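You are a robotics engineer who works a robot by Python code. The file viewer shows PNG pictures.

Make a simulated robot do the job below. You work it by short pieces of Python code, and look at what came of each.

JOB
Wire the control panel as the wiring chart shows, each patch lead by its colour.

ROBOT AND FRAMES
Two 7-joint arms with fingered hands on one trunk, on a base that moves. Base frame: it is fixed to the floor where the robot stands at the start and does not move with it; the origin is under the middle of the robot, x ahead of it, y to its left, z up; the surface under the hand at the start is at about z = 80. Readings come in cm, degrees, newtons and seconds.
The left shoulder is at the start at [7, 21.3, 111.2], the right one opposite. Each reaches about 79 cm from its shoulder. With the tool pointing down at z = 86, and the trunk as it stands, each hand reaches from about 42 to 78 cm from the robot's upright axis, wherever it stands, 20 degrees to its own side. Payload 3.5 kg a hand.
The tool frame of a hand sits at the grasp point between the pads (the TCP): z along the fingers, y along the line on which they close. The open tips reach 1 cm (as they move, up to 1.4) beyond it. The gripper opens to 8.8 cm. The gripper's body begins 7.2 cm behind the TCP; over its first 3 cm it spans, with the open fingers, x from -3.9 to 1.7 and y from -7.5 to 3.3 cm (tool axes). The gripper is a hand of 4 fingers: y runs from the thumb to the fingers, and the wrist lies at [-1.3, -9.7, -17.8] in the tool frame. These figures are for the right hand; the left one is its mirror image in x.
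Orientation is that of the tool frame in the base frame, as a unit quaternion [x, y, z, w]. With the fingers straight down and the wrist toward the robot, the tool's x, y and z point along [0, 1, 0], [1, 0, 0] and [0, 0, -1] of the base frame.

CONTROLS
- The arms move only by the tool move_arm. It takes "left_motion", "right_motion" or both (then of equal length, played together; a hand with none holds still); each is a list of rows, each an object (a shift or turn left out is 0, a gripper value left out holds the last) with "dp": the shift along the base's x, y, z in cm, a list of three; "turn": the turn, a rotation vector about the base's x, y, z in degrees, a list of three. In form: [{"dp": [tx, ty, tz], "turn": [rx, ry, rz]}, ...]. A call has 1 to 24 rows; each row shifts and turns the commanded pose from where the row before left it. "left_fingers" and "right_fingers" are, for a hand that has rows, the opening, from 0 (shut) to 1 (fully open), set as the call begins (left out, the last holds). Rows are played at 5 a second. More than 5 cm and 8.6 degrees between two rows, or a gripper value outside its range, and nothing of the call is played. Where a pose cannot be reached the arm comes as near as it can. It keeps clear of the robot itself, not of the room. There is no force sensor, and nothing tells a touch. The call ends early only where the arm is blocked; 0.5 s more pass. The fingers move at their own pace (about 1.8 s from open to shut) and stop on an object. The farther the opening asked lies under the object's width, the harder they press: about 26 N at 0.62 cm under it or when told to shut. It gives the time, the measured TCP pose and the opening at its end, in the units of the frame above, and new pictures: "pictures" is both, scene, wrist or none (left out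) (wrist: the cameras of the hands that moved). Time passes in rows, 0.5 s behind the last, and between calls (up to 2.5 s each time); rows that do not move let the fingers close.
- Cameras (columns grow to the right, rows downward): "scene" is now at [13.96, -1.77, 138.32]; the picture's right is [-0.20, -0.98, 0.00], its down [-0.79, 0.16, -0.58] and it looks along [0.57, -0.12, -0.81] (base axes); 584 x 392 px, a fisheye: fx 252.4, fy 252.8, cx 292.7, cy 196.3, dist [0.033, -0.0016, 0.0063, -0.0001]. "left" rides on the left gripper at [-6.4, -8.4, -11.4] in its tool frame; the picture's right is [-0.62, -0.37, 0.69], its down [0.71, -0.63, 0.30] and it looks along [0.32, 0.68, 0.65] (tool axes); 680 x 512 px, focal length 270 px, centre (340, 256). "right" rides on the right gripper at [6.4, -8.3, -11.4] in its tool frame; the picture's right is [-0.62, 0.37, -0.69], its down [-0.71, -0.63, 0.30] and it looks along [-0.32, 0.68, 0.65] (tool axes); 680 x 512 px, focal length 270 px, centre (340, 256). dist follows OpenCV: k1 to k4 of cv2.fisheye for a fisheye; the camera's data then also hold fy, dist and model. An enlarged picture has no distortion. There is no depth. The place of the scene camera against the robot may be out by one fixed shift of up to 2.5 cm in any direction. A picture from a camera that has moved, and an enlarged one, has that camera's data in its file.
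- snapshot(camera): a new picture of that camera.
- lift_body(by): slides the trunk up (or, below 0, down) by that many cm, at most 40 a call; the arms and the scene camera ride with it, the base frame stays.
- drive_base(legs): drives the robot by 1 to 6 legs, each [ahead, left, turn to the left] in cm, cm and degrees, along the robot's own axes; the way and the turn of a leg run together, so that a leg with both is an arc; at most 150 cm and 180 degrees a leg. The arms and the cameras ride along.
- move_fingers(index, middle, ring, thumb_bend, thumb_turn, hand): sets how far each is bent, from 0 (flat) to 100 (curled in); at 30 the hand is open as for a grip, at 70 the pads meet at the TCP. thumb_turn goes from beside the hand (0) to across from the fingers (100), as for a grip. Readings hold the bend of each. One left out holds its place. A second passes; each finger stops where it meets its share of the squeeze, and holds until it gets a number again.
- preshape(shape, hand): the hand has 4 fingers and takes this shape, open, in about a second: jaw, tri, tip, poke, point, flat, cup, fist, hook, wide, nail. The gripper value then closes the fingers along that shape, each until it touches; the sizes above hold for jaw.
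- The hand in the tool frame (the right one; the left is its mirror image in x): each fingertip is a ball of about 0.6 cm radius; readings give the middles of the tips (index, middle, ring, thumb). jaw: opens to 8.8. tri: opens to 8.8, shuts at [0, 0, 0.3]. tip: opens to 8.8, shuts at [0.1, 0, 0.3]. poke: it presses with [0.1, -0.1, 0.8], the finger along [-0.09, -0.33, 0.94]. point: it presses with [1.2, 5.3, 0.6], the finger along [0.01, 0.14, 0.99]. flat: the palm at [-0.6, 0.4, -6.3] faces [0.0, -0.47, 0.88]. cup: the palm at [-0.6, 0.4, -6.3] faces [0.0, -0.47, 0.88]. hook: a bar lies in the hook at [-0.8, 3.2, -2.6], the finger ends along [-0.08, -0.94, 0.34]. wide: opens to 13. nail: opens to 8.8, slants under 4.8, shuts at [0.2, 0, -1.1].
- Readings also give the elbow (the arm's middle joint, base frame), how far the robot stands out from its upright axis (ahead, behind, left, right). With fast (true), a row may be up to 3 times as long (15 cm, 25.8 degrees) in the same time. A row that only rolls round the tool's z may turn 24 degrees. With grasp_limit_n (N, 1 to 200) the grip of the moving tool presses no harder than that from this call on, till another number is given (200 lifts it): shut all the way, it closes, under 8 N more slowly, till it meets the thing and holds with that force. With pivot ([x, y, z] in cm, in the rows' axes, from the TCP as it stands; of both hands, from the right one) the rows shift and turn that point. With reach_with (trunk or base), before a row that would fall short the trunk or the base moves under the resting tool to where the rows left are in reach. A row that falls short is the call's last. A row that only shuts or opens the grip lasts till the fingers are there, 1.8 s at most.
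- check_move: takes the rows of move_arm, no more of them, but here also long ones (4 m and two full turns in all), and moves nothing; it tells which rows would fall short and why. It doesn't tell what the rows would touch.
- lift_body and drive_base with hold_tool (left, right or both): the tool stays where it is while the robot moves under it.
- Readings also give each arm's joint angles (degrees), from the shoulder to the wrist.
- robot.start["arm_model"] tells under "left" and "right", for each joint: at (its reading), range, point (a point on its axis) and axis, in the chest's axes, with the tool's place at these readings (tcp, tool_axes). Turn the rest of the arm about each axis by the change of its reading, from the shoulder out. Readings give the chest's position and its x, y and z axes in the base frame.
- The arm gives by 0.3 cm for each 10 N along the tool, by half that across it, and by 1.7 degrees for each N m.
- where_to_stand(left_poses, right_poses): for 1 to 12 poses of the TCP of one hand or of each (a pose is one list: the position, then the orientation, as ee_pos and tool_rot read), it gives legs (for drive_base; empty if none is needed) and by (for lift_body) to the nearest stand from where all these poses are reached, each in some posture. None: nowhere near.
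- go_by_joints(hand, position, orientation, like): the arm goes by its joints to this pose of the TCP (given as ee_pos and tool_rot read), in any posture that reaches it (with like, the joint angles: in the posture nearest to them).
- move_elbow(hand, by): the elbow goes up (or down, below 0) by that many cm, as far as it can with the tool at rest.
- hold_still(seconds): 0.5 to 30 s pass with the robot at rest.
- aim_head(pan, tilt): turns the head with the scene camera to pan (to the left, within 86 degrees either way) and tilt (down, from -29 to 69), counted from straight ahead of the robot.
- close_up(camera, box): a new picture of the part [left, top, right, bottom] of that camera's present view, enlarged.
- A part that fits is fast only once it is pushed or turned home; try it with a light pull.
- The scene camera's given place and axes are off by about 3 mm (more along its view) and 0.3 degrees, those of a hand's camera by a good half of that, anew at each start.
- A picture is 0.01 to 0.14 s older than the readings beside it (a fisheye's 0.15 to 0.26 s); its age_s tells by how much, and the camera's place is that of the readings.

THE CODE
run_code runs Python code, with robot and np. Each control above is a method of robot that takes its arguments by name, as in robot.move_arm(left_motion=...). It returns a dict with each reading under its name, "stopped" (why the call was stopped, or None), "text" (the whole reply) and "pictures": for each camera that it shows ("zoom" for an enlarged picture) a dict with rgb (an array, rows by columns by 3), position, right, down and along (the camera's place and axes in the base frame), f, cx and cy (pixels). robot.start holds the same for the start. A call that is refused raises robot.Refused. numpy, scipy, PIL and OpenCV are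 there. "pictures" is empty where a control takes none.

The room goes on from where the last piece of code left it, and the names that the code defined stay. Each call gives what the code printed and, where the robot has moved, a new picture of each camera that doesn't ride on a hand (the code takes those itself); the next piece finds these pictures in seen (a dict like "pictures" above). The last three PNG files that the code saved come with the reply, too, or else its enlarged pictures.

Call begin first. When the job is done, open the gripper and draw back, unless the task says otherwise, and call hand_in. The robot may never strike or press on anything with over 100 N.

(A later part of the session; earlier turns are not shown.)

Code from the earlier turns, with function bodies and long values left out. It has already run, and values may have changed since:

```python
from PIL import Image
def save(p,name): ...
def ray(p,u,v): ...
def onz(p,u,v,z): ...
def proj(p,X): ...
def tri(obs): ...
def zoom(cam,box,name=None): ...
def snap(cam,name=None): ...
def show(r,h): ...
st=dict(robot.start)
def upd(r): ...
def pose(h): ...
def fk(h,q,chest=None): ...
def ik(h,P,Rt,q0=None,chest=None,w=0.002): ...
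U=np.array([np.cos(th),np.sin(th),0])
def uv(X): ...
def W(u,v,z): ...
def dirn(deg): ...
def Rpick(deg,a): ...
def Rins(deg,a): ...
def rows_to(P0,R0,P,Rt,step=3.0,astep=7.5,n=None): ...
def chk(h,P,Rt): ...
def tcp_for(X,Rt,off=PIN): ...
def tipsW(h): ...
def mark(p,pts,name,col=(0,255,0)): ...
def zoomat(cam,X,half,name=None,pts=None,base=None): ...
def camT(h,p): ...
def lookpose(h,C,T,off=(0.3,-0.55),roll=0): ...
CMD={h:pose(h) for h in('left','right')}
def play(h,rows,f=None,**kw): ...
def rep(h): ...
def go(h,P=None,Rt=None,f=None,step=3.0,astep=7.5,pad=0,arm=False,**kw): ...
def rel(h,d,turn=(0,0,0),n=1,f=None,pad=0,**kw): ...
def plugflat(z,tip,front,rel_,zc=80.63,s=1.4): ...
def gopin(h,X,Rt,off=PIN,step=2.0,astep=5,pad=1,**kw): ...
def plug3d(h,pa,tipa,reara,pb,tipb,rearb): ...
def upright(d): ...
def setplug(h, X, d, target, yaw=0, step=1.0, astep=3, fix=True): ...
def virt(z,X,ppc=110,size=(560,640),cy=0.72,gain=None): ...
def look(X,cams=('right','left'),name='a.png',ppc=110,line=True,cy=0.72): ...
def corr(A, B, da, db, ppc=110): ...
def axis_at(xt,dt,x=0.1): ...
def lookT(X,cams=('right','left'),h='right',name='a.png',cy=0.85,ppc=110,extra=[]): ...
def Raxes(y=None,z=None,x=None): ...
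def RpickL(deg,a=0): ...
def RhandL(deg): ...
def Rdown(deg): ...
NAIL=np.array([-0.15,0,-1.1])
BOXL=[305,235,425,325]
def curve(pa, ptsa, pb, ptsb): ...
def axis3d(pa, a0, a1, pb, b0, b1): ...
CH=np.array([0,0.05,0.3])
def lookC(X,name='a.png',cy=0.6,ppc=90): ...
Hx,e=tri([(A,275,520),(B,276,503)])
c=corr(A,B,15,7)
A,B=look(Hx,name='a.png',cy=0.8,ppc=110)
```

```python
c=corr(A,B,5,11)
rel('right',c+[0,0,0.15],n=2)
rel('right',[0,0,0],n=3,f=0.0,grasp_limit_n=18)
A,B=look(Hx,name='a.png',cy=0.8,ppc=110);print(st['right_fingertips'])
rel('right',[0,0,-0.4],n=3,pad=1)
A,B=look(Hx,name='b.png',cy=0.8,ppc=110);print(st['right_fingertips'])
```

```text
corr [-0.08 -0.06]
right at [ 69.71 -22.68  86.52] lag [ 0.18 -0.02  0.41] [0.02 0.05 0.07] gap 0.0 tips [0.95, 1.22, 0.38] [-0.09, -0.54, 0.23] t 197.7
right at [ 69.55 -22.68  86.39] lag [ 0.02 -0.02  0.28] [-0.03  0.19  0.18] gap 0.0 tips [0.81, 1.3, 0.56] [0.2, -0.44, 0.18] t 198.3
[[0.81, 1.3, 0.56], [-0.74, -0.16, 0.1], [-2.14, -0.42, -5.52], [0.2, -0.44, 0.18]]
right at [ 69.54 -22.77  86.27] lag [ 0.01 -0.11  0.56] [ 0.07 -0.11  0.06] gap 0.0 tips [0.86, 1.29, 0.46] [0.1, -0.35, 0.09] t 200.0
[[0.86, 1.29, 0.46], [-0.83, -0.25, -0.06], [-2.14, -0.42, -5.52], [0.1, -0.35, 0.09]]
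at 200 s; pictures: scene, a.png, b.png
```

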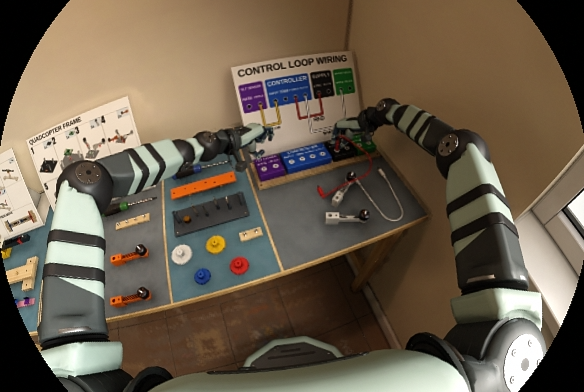

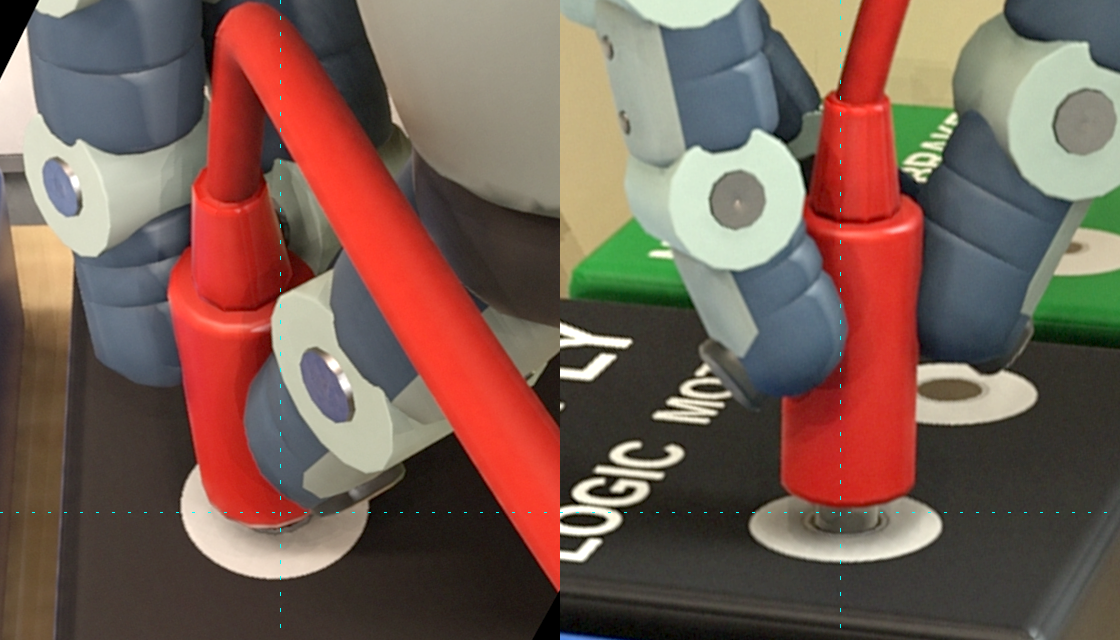

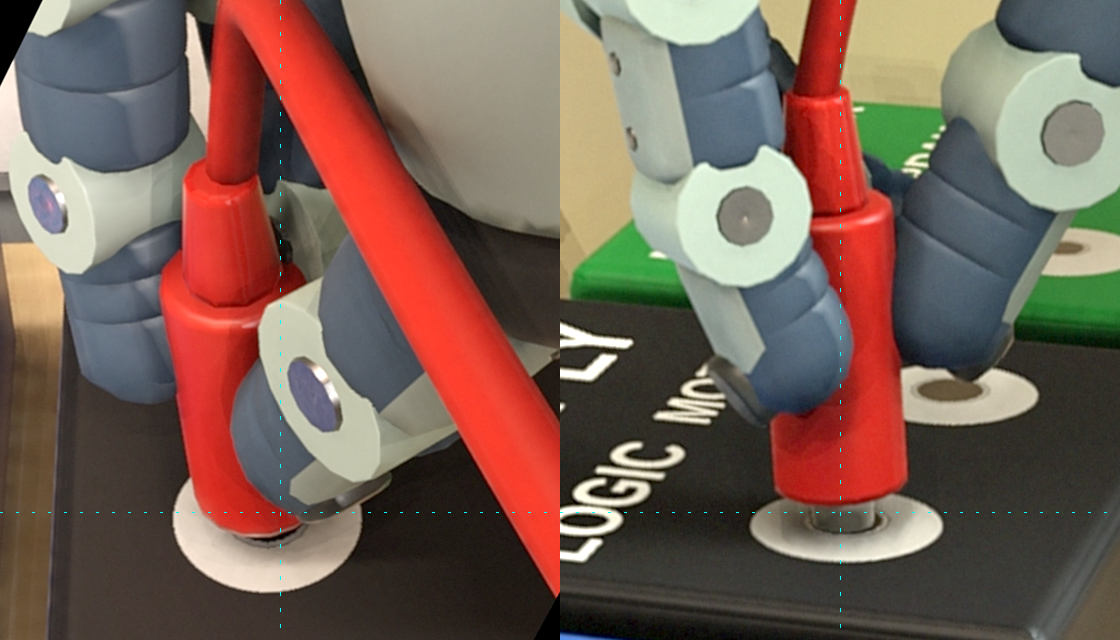

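```python
c=corr(A,B,22,13)
rel('right',c,n=2,pad=2)
A,B=look(Hx,name='a.png',cy=0.8,ppc=110);print(st['right_fingertips'])
```

```text
corr [-0.02 -0.21]
right at [ 69.67 -22.81  86.27] lag [0.16 0.06 0.56] [ 0.07 -0.11  0.06] gap 0.0 tips [0.86, 1.29, 0.46] [-0.03, -0.13, 0.03] t 201.5
[[0.86, 1.29, 0.46], [-0.83, -0.25, -0.06], [-2.14, -0.42, -5.52], [-0.03, -0.13, 0.03]]
at 202 s; pictures: scene, a.png
```

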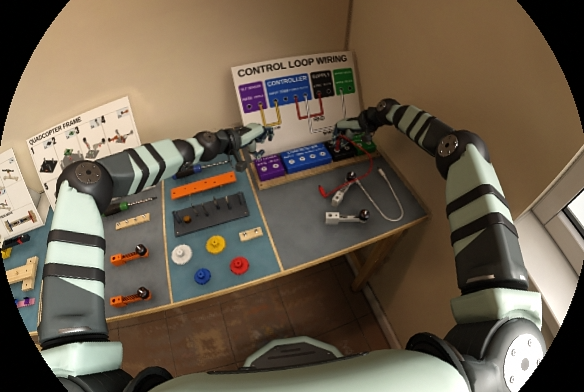

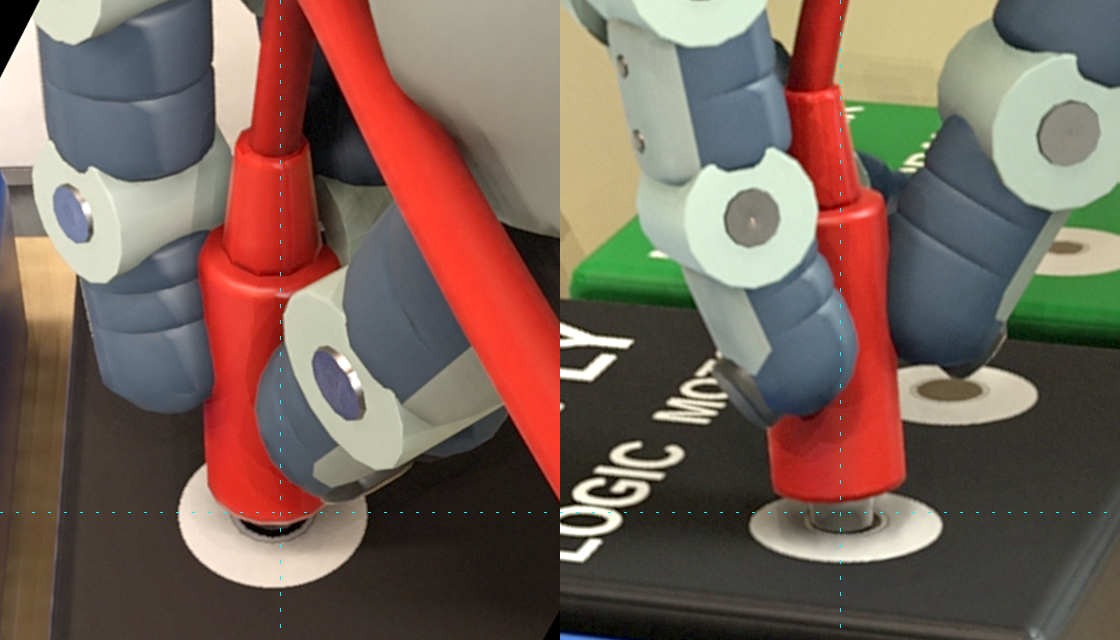

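```python
c=corr(A,B,0,26)
rel('right',c,n=2,pad=2)
A,B=look(Hx,name='a.png',cy=0.8,ppc=110);print(st['right_fingertips'])
```

```text
corr [-0.24 -0.05]
right at [ 69.42 -22.87  86.23] lag [0.15 0.05 0.52] [0.17 0.09 0.17] gap 0.0 tips [0.87, 1.1, 0.42] [0.15, -0.06, 0.13] t 202.4
[[0.87, 1.1, 0.42], [-0.8, -0.19, 0.01], [-2.14, -0.42, -5.52], [0.15, -0.06, 0.13]]
at 202 s; pictures: scene, a.png
```

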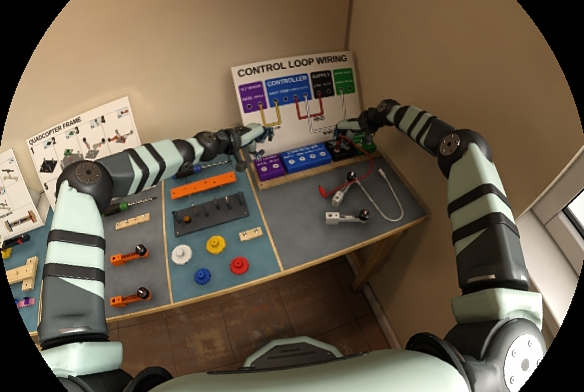

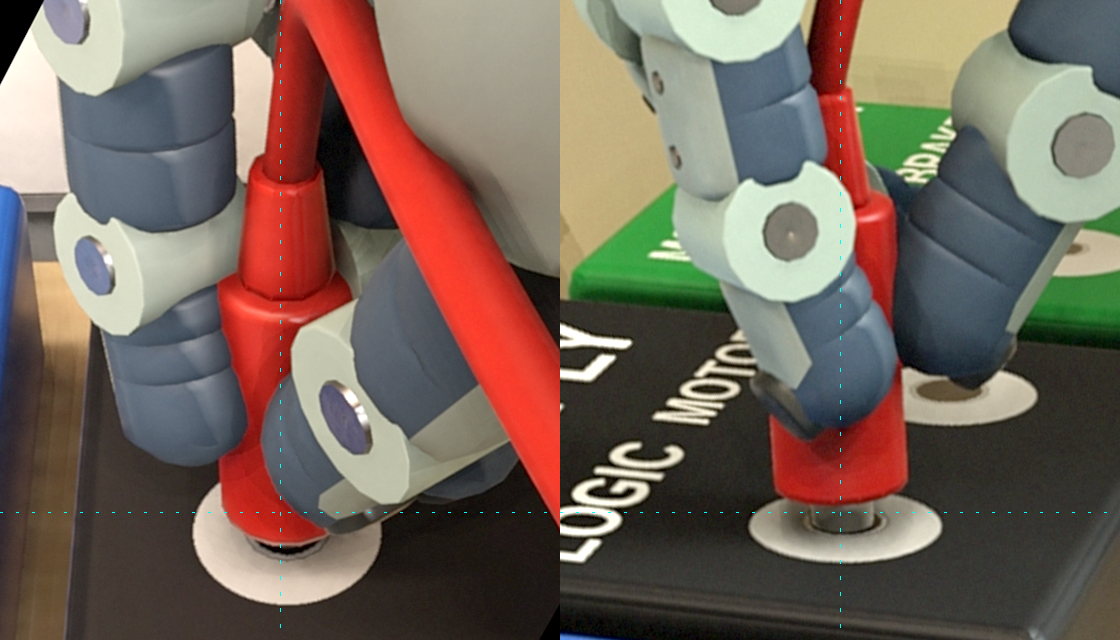

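```python
rel('right',[0,0,0.5],n=2,pad=1,grasp_limit_n=5)
rel('right',[0,0,0],n=5,f=0.25)
A,B=look(Hx,name='a.png',cy=0.8,ppc=110);print(st['right_fingertips'])
```

```text
right at [ 69.34 -23.03  86.25] lag [ 0.07 -0.11  0.04] [-0.14  0.25  0.08] gap 0.0 tips [0.88, 1.22, 0.41] [0.03, -0.18, 0.2] t 203.5
right at [ 69.35 -23.11  86.28] lag [ 0.08 -0.19  0.07] [-0.04  0.46 -0.01] gap 2.3 tips [0.66, 1.65, 0.23] [-0.02, -1.8, 0.2] t 205.4
[[0.66, 1.65, 0.23], [-0.71, 1.74, 0.37], [-2.03, -0.57, -4.63], [-0.02, -1.8, 0.2]]
at 205 s; pictures: scene, a.png
```

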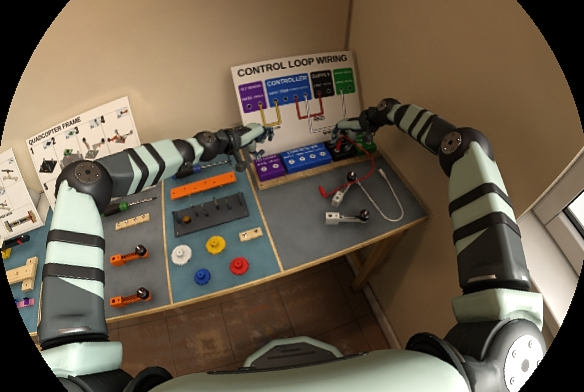

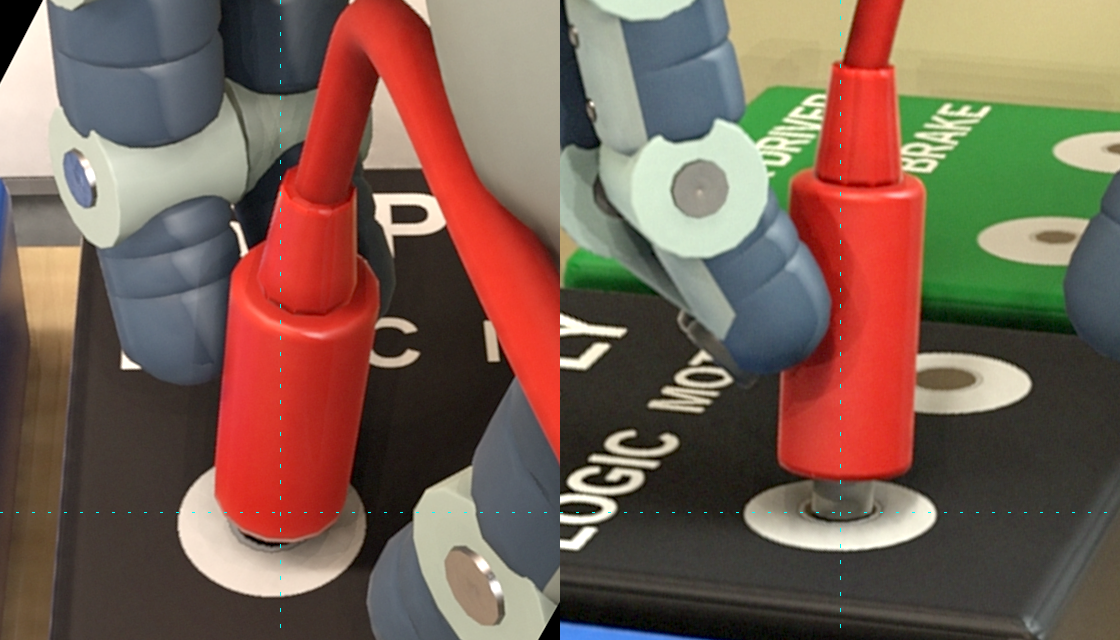

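```python
Hx,e=tri([(A,272,521),(B,280,510)]);print(Hx,e,onz(A,272,521,84.05),onz(B,280,510,84.05))
P,Rt=pose('right');print('hole in tool',Rt.inv().apply(Hx-P),'z axis',Rt.apply([0,0,1]))
Rpush=Rdown(40)
lagR=pose('right')[0]-CMD['right'][0]
gopin('right',np.r_[Hx[:2],87.75]-lagR,Rpush,off=CH,step=0.5,astep=2)
A,B=lookC(Hx+[0,0,2.5],cy=0.5)
```

```text
[ 70.   -22.23  84.07] [0.05, 0.05] [ 69.95 -22.24  84.05] [ 70.09 -22.33  84.05]
hole in tool [0.05 0.89 2.3 ] z axis [-0.01  0.13 -0.99]
right at [ 70.07 -22.14  87.94] lag [ 0.2  -0.07 -0.04] [-0.16  0.2  -0.16] gap 2.24 tips [0.66, 1.65, 0.23] [-0.02, -1.8, 0.2] t 206.8
   q [105.  17.  18.  43. -10. -40. -48.] elbow uv [ 28.2  -35.87 116.01]
at 207 s; pictures: scene, a.png
```

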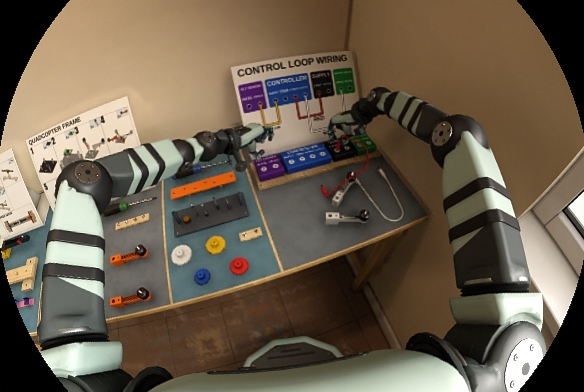

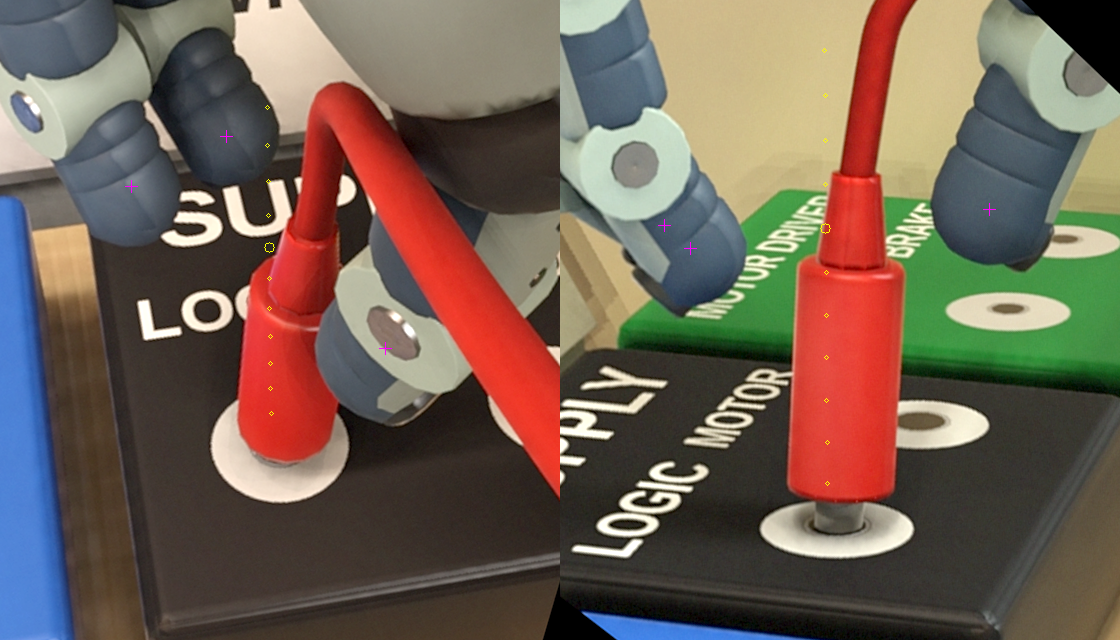

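```python
c=corr(A,B,8,6,ppc=90)
rel('right',c,n=1)
rel('right',[0,0,0],n=7,f=0.0,grasp_limit_n=5)
A,B=look(Hx,name='a.png',cy=0.85,ppc=100);print(st['right_fingertips'])
```

```text
corr [-0.03 -0.09]
right at [ 69.96 -22.28  87.91] lag [ 0.11 -0.12 -0.07] [-0.21  0.35 -0.31] gap 2.24 tips [0.66, 1.65, 0.23] [-0.02, -1.8, 0.2] t 210.1
right at [ 70.05 -22.24  88.04] lag [ 0.2  -0.08  0.06] [-0.26  0.25 -0.16] gap 0.04 tips [0.67, -0.01, 0.24] [0.04, -0.79, 0.37] t 212.7
[[0.67, -0.01, 0.24], [-0.89, 0.71, 0.49], [-2.09, -0.67, -5.09], [0.04, -0.79, 0.37]]
at 213 s; pictures: scene, a.png
```

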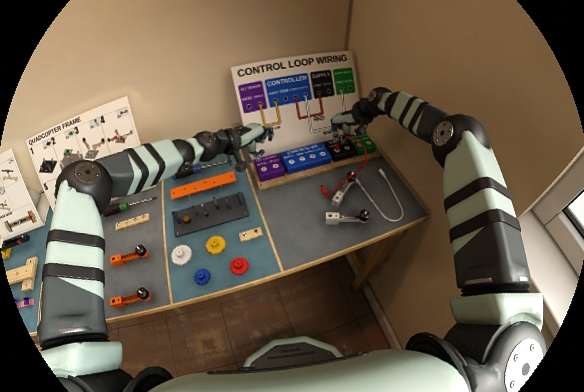

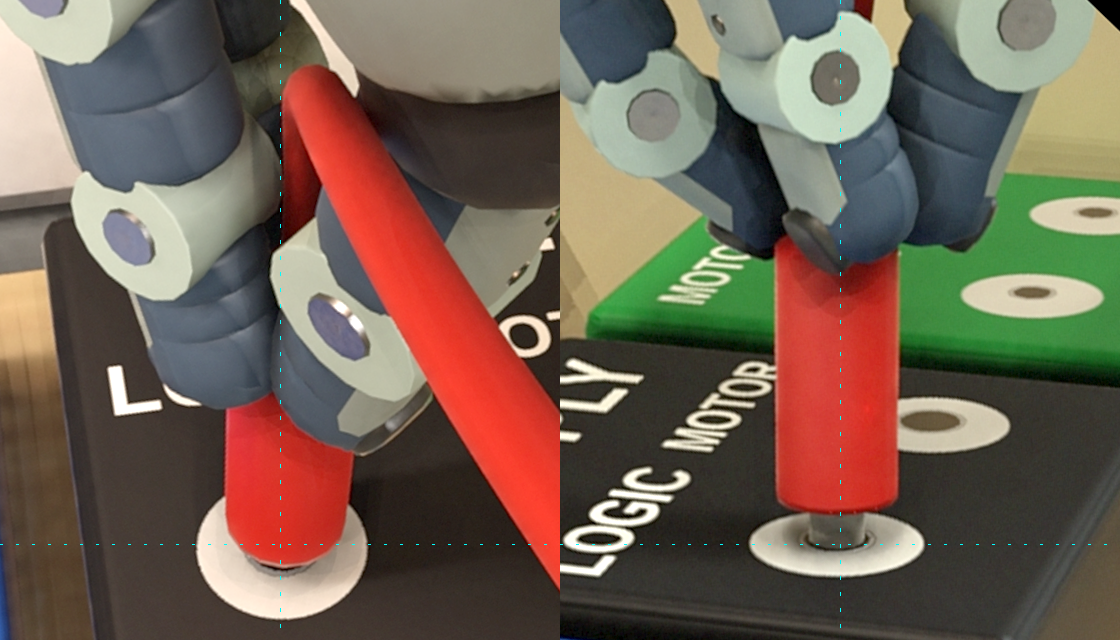

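```python
yR=Rpush.apply([0,1,0])
rel('right',[0,0,-0.3],n=2,grasp_limit_n=10)
rel('right',np.array([0,0,-0.35])-0.07*yR,n=2,pad=1)
A,B=look(Hx,name='a.png',cy=0.85,ppc=100);print(st['right_fingertips'])
```

```text
right at [ 70.05 -22.19  87.99] lag [ 0.2  -0.03  0.31] [-0.06  0.15 -0.16] gap 0.04 tips [0.59, -0.2, 0.2] [0.1, -0.58, 0.22] t 213.6
right at [ 70.06 -22.27  87.91] lag [ 0.27 -0.07  0.58] [ 0.1  -0.05 -0.31] gap 0.04 tips [0.65, -0.3, 0.24] [-0.06, -0.61, 0.22] t 214.4
[[0.65, -0.3, 0.24], [-0.89, 0.71, 0.49], [-2.05, -0.45, -5.51], [-0.06, -0.61, 0.22]]
at 215 s; pictures: scene, a.png
```

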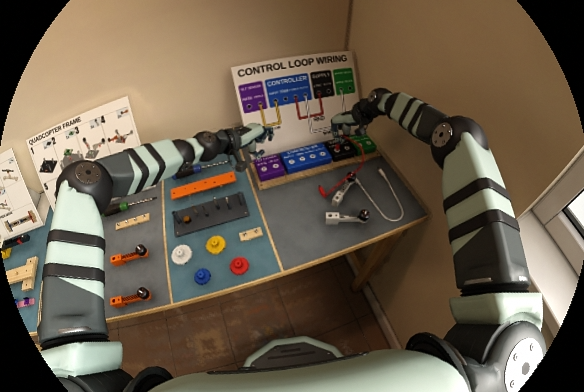

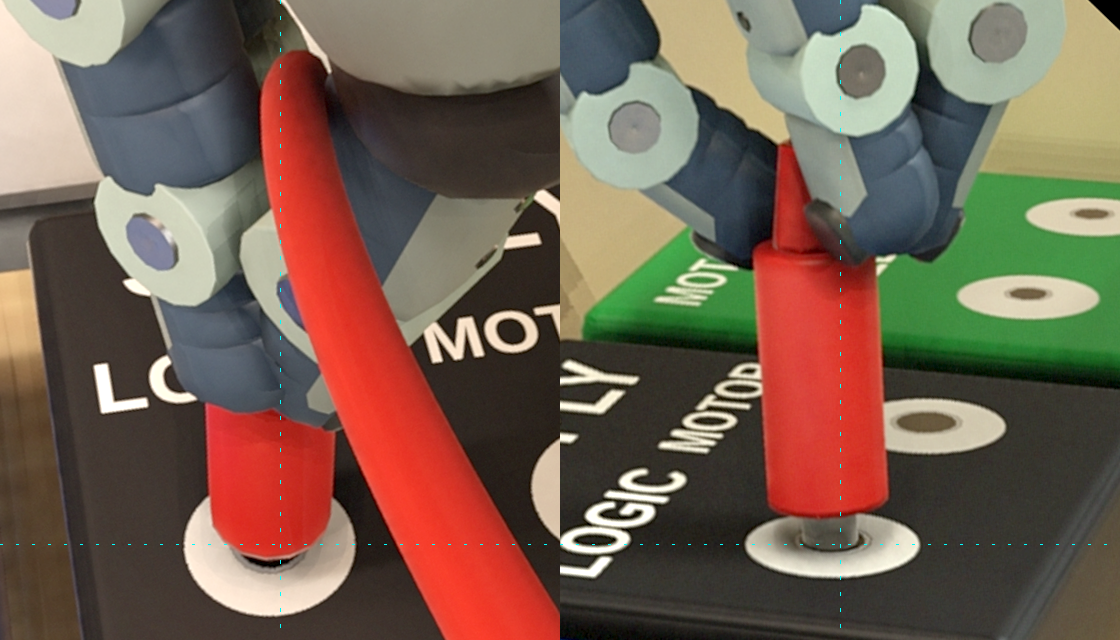

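```python
c=corr(A,B,0,20,ppc=100)
rel('right',c,n=1)
rel('right',np.array([0,0,-0.4])-0.05*yR,n=3,pad=1)
A,B=look(Hx,name='a.png',cy=0.85,ppc=100);print(st['right_fingertips'])
```

```text
corr [-0.22 -0.01]
right at [ 69.76 -22.14  87.89] lag [0.19 0.07 0.56] [ 0.16 -0.2  -0.41] gap 0.04 tips [0.65, -0.3, 0.24] [-0.06, -0.61, 0.22] t 215.3
right at [ 69.87 -22.33  87.73] lag [ 0.34 -0.09  0.8 ] [ 0.06 -0.41 -0.31] gap 0.04 tips [0.57, -0.43, 0.0] [-0.06, -0.61, 0.22] t 216.2
[[0.57, -0.43, 0.0], [-0.89, 0.71, 0.49], [-2.05, -0.45, -5.51], [-0.06, -0.61, 0.22]]
at 216 s; pictures: scene, a.png
```

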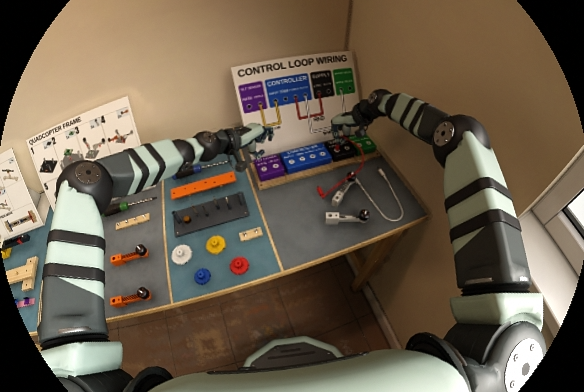

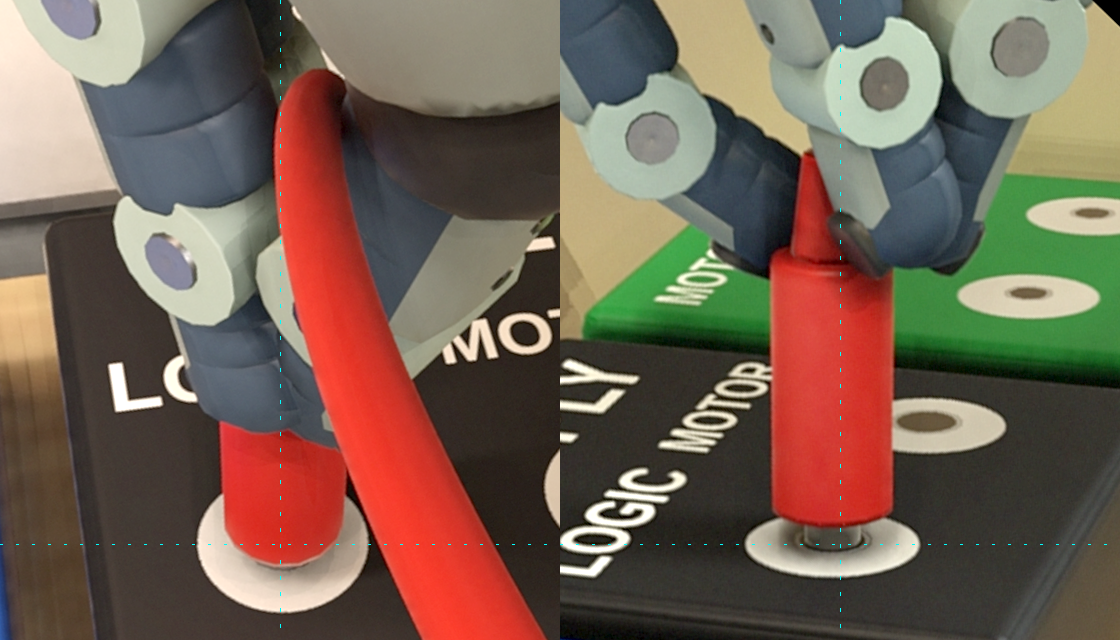

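```python
rel('right',np.array([0,0,-0.3])-0.07*yR,n=3,pad=1)
A,B=look(Hx,name='a.png',cy=0.85,ppc=100);print(st['right_fingertips'],st['chest position'],st['chest axes'])
```

```text
right at [ 69.78 -22.28  87.4 ] lag [0.3  0.01 0.77] [ 0.06 -0.41 -0.31] gap 0.04 tips [0.57, -0.43, 0.0] [-0.06, -0.61, 0.22] t 217.6
[[0.57, -0.43, 0.0], [-0.89, 0.71, 0.49], [-2.05, -0.45, -5.51], [-0.06, -0.61, 0.22]] [0.42, 0.03, 110.99] [[1.0, 0.0001, -0.0032], [-0.0001, 1.0, -0.0001], [0.0032, 0.0001, 1.0]]
at 218 s; pictures: scene, a.png
```

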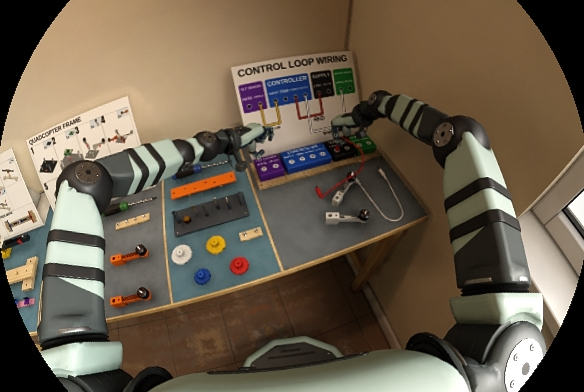

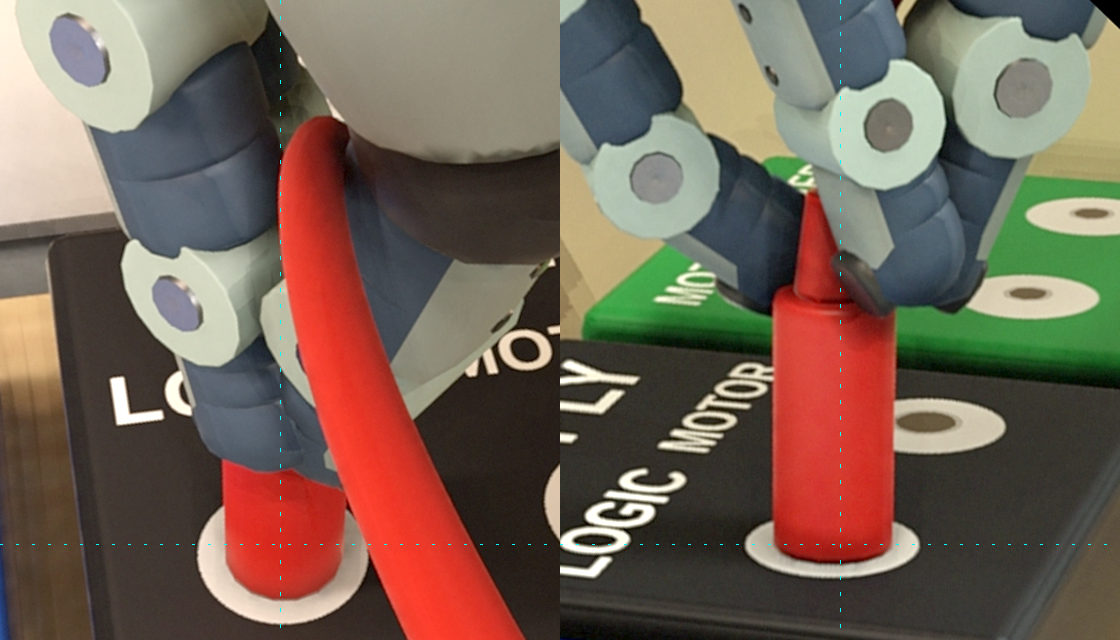

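```python
rel('right',np.array([0,0,0.75])+0.2*yR,n=3,grasp_limit_n=4)
rel('right',np.array([0,0,0.3]),n=2,pad=1)
A,B=look(Hx,name='a.png',cy=0.85,ppc=100)
rel('right',[0,0,0],n=5,f=0.3)
A,B=look(Hx,name='b.png',cy=0.85,ppc=100)
snap('left','c.png');
```

```text
right at [ 69.86 -22.33  87.49] lag [ 0.23 -0.17  0.11] [-0.21  0.35 -0.31] gap 0.04 tips [0.73, -0.39, 0.12] [-0.06, -0.61, 0.22] t 219.0
right at [ 69.79 -22.29  87.47] lag [ 0.16 -0.13 -0.21] [-0.01  0.51 -0.41] gap 0.04 tips [0.63, -0.29, 0.04] [-0.06, -0.61, 0.22] t 219.7
right at [ 69.83 -22.17  87.72] lag [ 0.2  -0.01  0.04] [-0.01  0.51 -0.41] gap 2.76 tips [0.79, 1.98, 0.31] [0.08, -2.01, 0.2] t 221.6
at 222 s; pictures: scene, a.png, b.png, c.png
```

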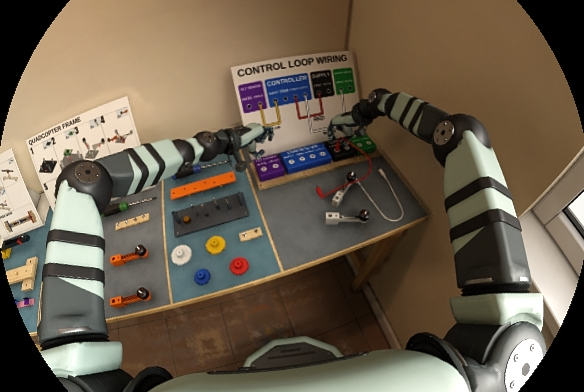

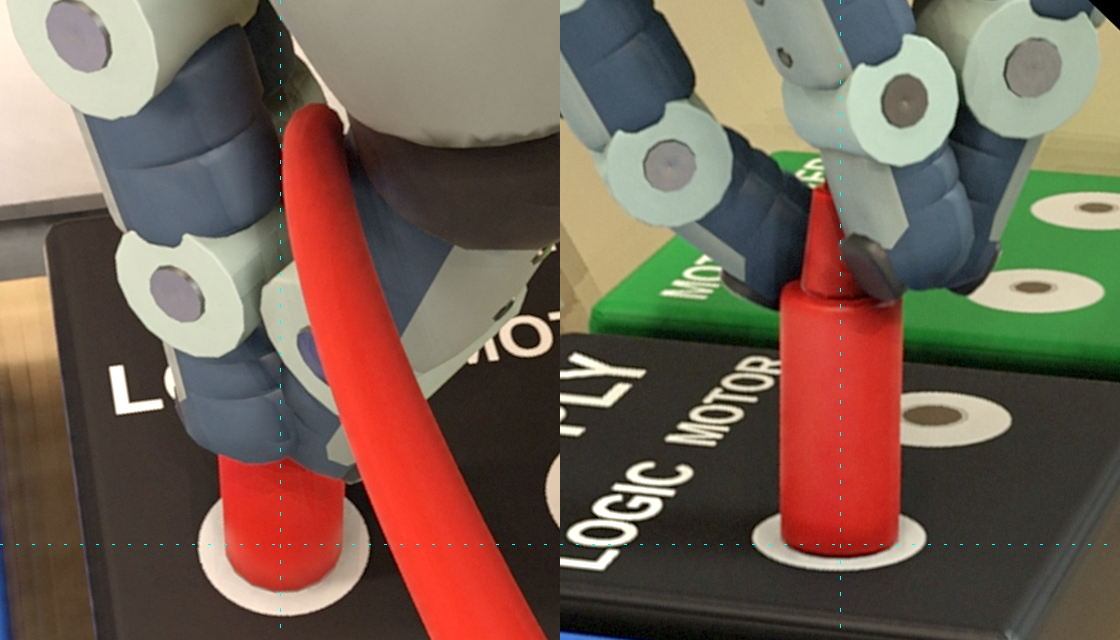

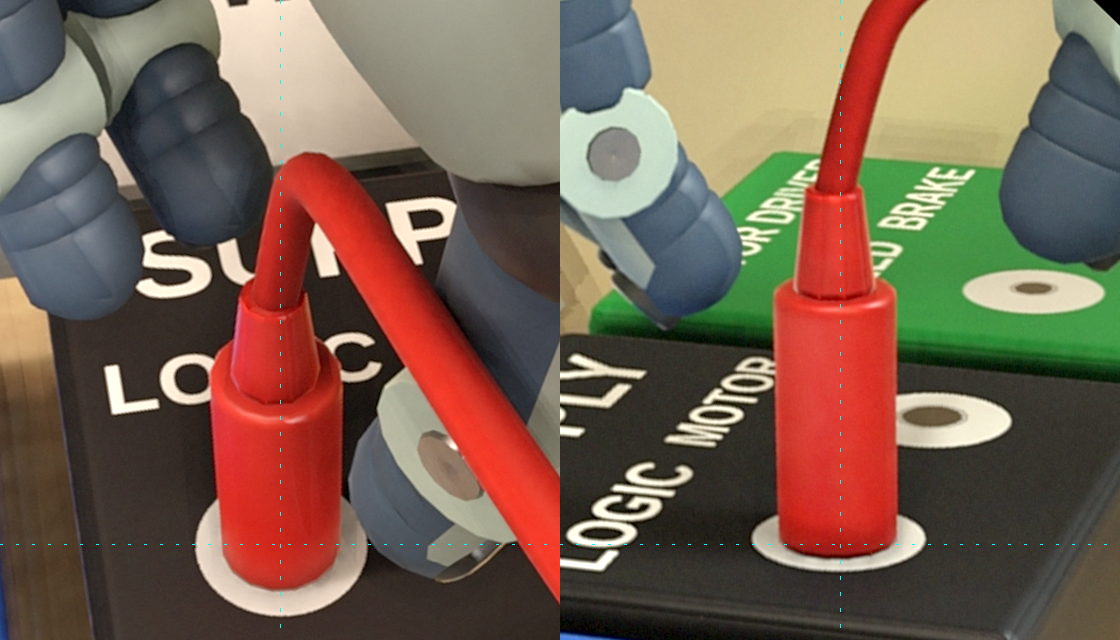

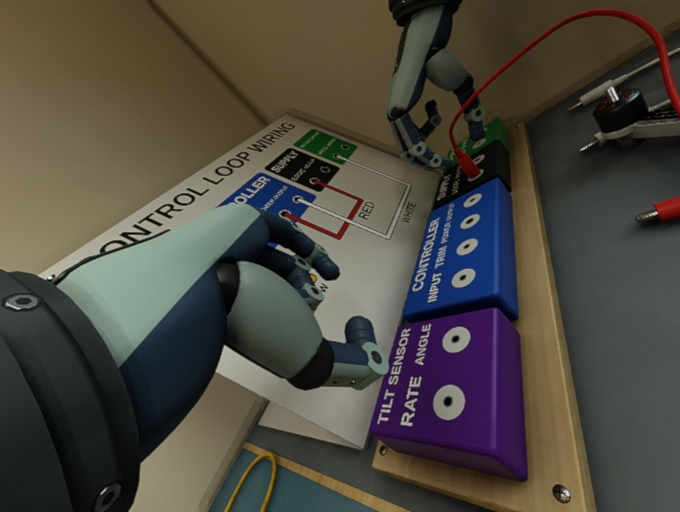

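```python
rel('right',[0,0,4],n=3)
rel('right',np.array([0,0,8])-2*U,n=4)
gopin('right',W(47,-36,103),Rdown(35),step=3)
gopin('left',W(48,-10,96),RpickL(12),off=NAIL,step=3,astep=7)
zs=zoom('scene',[260,120,420,260],'a.png')
snap('left','b.png');snap('right','c.png');
```

```text
right at [ 69.65 -22.16  91.65] lag [ 0.02 -0.   -0.03] [-0.12  0.56 -0.41] gap 2.76 tips [0.79, 1.98, 0.31] [0.08, -2.01, 0.2] t 222.6
right at [ 67.8  -22.78  99.75] lag [ 0.12 -0.2   0.07] [ 0.09  0.46 -0.31] gap 2.76 tips [0.79, 1.98, 0.31] [0.08, -2.01, 0.2] t 224.0
right at [ 53.55 -25.31 103.21] lag [-0.08 -0.02 -0.12] [-0.04  0.41 -0.44] gap 2.76 tips [0.79, 1.98, 0.31] [0.08, -2.01, 0.2] t 225.7
   q [158.  25.   1. 101.  -4. -29. -47.] elbow uv [ 11.93 -37.27 134.64]
left at [49.3   0.41 95.05] lag [ 0.12 -0.03  0.15] [-0.1  -0.13 -0.07] gap 2.92 tips [-0.05, 2.13, -1.08] [-0.22, -2.07, -1.08] t 227.8
   q [133.  14.  34.  99.  -0. -26. -67.] elbow uv [ 34.65  20.25 129.3 ]
at 228 s; pictures: scene, a.png, b.png, c.png
```

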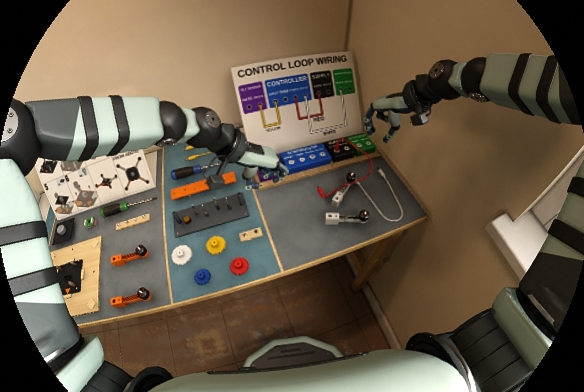

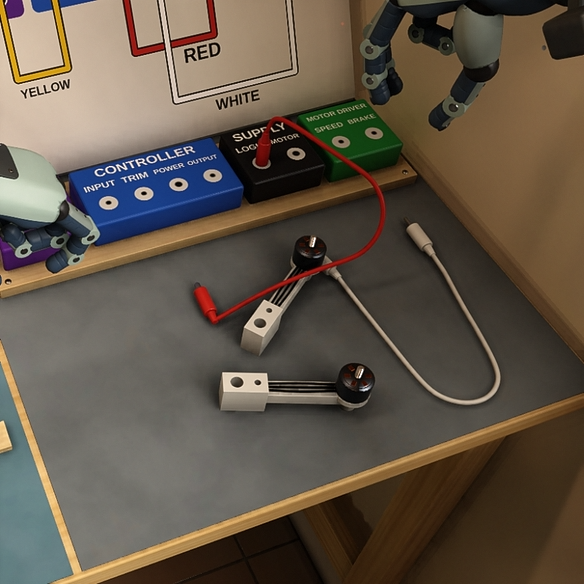

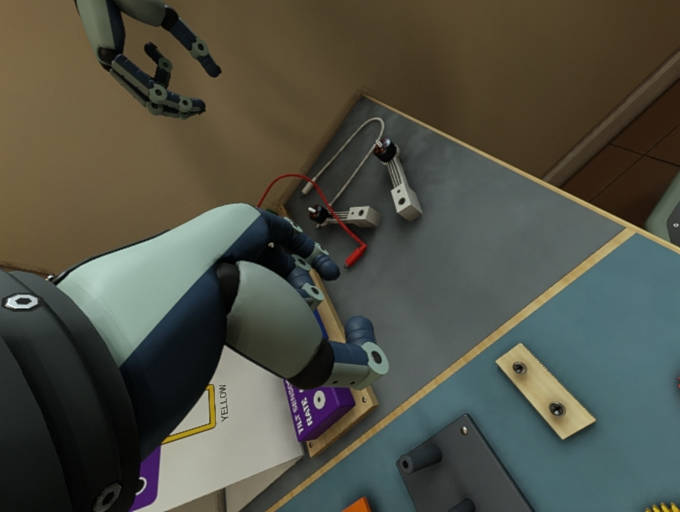

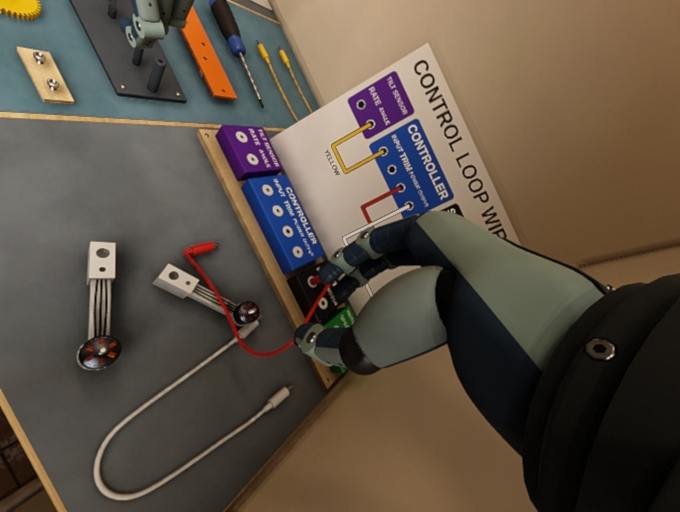

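```python
r=upd(robot.drive_base(legs=[[6*U[0],6*U[1],0]]));print(r['text'])
CMD={h:pose(h) for h in('left','right')}
G=W(53,-25.5,80.63)
z1=zoomat('left',G,42,'a.png');z2=zoomat('right',G,42,'b.png')
```

```text
time_s: 229.4
left_ee_pos: [55.03, 1.76, 95.05]
left_tool_rot: [0.995, 0.104, 0.001, 0.002]
left_finger_gap: 2.92
left_shape: nail
left_bend: [66.0, 93.0, 95.0, 48.0, 100.0]
left_fingertips: [[-0.05, 2.13, -1.08], [0.66, -0.39, -4.01], [2.03, -0.62, -4.72], [-0.22, -2.07, -1.08]]
left_joint angles: [133.1, 14.4, 34.5, 99.5, -0.1, -26.1, -66.7]
left_elbow: [35.67, 28.42, 129.15]
right_ee_pos: [59.38, -24.06, 103.31]
right_tool_rot: [0.465, 0.885, -0.002, -0.003]
right_finger_gap: 2.76
right_shape: tri
right_bend: [58.0, 57.0, 95.0, 57.0, 100.0]
right_fingertips: [[0.79, 1.98, 0.31], [-0.65, 2.01, 0.29], [-2.16, -0.57, -4.71], [0.08, -2.01, 0.2]]
right_joint angles: [157.7, 25.3, 0.5, 101.7, -4.3, -28.8, -46.7]
right_elbow: [25.36, -32.62, 134.89]
trunk travel left (down, up): [-67.5, 16.5]
robot x, y, heading: [5.87, 1.17, 0.1]
stands out: [58.5, 26.5, 33.8, 40.2]
chest position: [6.19, 1.28, 111.06]
chest axes: [[1.0, 0.0001, -0.0033], [-0.0001, 1.0, 0.0006], [0.0033, -0.0006, 1.0]]
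head pan, tilt: [-8.0, 52.0]
at 229 s; pictures: scene, a.png, b.png
```

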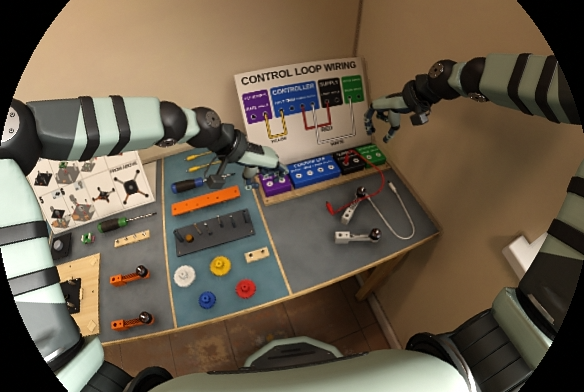

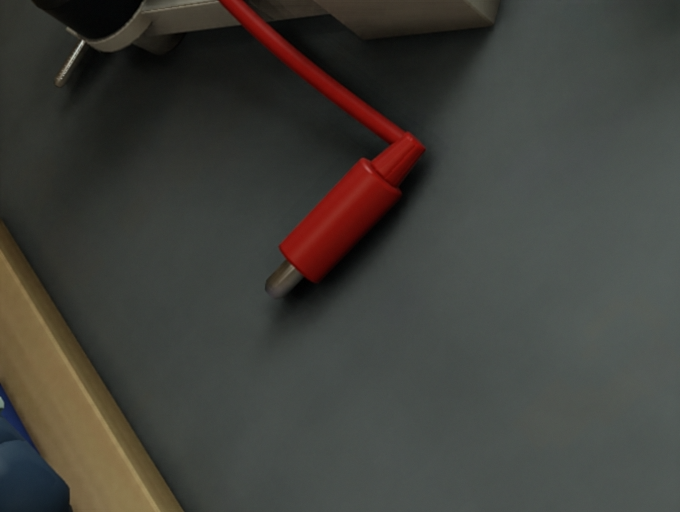

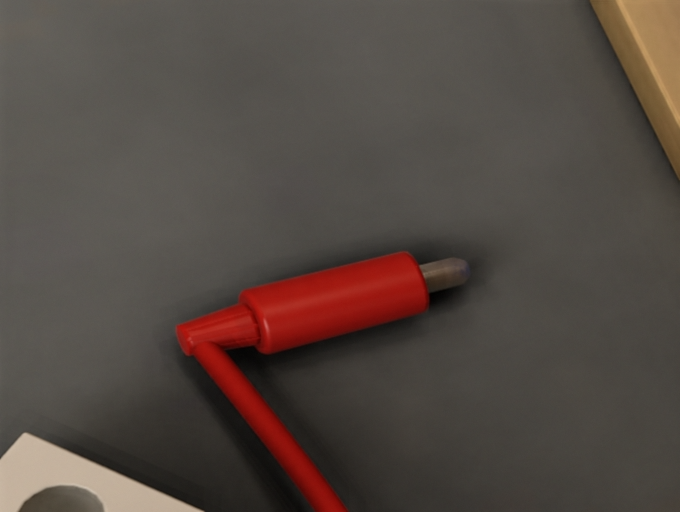

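```python
NAIL=np.array([-0.27,-0.1,-1.1])
tp=tri([(z1,270,293),(z2,469,270)]);fr=tri([(z1,299,264),(z2,418,280)]);rl=tri([(z1,416,141),(z2,184,339)]);print(tp,fr,rl)
d=tp[0]-rl[0];d[2]=0;d/=np.linalg.norm(d);dg=np.degrees(np.arctan2(d[1],d[0]))
G=np.r_[fr[0][:2],80.63]-0.6*d;print(G,uv(G),dg)
RLp=RpickL(dg)
gopin('left',G+[0,0,8],RLp,off=NAIL,step=2.5,pad=0,f=0.27)
gopin('left',G+[0,0,1.4],RLp,off=NAIL,step=1.2)
T=tipsW('left');print(T[[0,3]])
z1=zoomat('left',G,50,'a.png',[G,T[0],T[3]]);z2=zoomat('right',G,42,'b.png',[G,T[0],T[3]])
```

```text
(array([ 59.14, -14.18,  80.62]), [0.04, 0.04]) (array([ 58.24, -14.27,  80.65]), [0.06, 0.06]) (array([ 54.66, -14.85,  80.67]), [0.05, 0.05])
[ 57.65 -14.36  80.63] [ 53.29 -26.27  80.63] 8.506450422045496
left at [ 57.82 -14.36  87.44] lag [-0.11  0.06 -0.09] [0.09 0.35 0.21] gap 2.48 tips [-0.19, 1.79, -1.15] [-0.24, -1.94, -1.23] t 232.2
   q [112. -12.  40.  66.   1. -29. -60.] elbow uv [ 42.16   5.76 119.65]
left at [ 57.99 -14.55  80.86] lag [ 0.06 -0.13 -0.07] [0.09 0.35 0.21] gap 2.48 tips [-0.19, 1.79, -1.15] [-0.24, -1.94, -1.23] t 233.8
   q [103. -15.  36.  61.  -1. -25. -63.] elbow uv [ 42.54   4.44 115.  ]
[[ 58.08 -16.35  82.01]
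 [ 57.47 -12.67  82.1 ]]
at 234 s; pictures: scene, a.png, b.png
```

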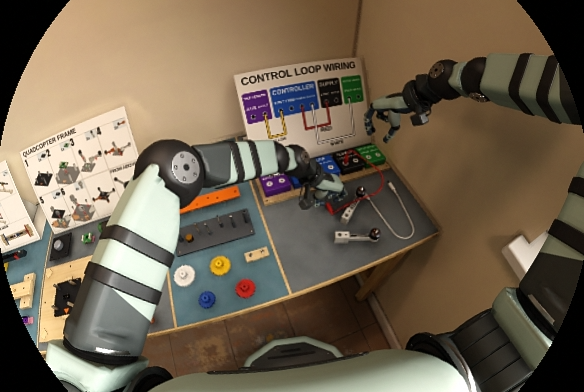

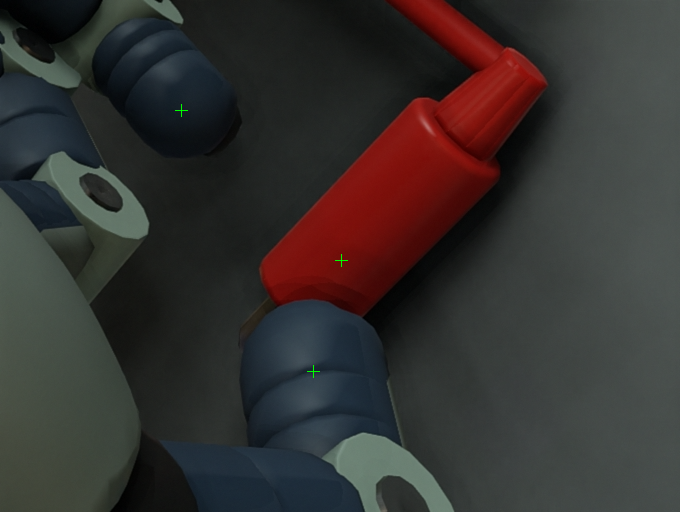

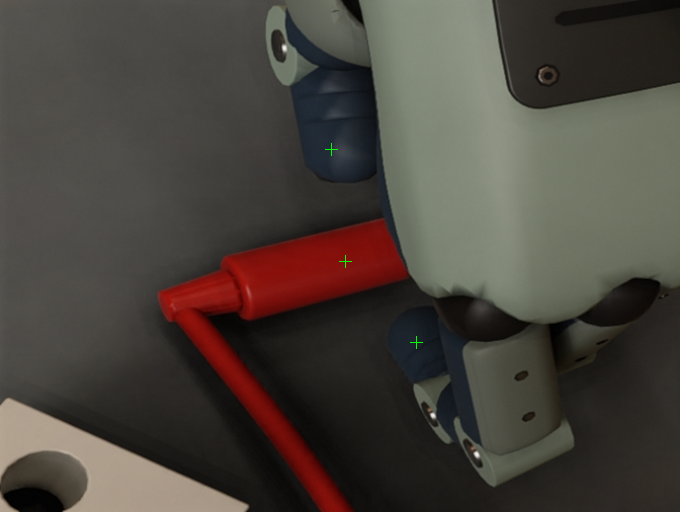

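```python
def alongcheck(h,z,relend,L=3.67):
    P,Rt=pose(h);q=Rt.inv().apply(onz(z,*relend,80.63)-P);print('relief end in tool',q,'face x',q[0]+(L if h=='left' else L));return q
q=alongcheck('left',z1,(527,68))
def nailpick(h,G,Rt,off,BOX,F=9):
    for dz in (0.3,-0.1,-0.35):
        go(h,tcp_for(G+[0,0,dz],Rt,off),Rt,step=0.5,pad=0)
    print(tipsW(h)[[0,3],2])
    ims=[zoom(h,BOX)['rgb']]
    rel(h,[0,0,0],n=8,f=0.0,grasp_limit_n=5)
    rel(h,[0,0,2.4],n=3,pad=1)
    rel(h,[0,0,0],n=3,f=0.0,grasp_limit_n=F)
    ims.append(zoom(h,BOX)['rgb']);Image.fromarray(np.hstack(ims)).save('a.png')
face=q[0]+3.67
G2=G+RLp.apply([face-0.6-NAIL[0],q[1]-NAIL[1],0]);print(G2-G)
nailpick('left',G2,RLp,NAIL,BOXL)
```

```text
relief end in tool [-3.28 -0.2   0.25] face x 0.39361205027044877
[0.05 0.11 0.  ]
left at [ 58.09 -14.34  79.91] lag [ 0.11 -0.03  0.08] [0.09 0.35 0.21] gap 2.48 tips [-0.19, 1.79, -1.15] [-0.24, -1.94, -1.23] t 234.7
left at [ 58.04 -14.42  79.51] lag [ 0.06 -0.11  0.08] [-0.02  0.23  0.33] gap 2.48 tips [-0.19, 1.79, -1.15] [-0.24, -1.94, -1.23] t 235.2
left at [ 58.06 -14.46  79.48] lag [ 0.08 -0.15  0.3 ] [-0.13  0.22  0.1 ] gap 2.42 tips [-0.14, 1.74, -1.08] [-0.15, -1.76, -1.17] t 235.8
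[80.56 80.65]
left at [ 58.04 -14.31  79.44] lag [ 0.06 -0.    0.26] [-0.12  0.11  0.21] gap 1.01 tips [-0.3, 0.86, -1.24] [-0.29, -1.22, -1.15] t 237.6
left at [ 57.95 -14.21  81.59] lag [-0.03  0.1   0.01] [-0.02  0.23  0.21] gap 0.78 tips [-0.32, 0.73, -0.98] [-0.29, -1.22, -1.15] t 238.5
left at [ 57.96 -14.2   81.55] lag [-0.02  0.11 -0.03] [-0.02  0.23  0.21] gap 0.78 tips [-0.29, 0.86, -1.15] [-0.29, -1.22, -1.15] t 239.2
at 239 s; pictures: scene, a.png
```

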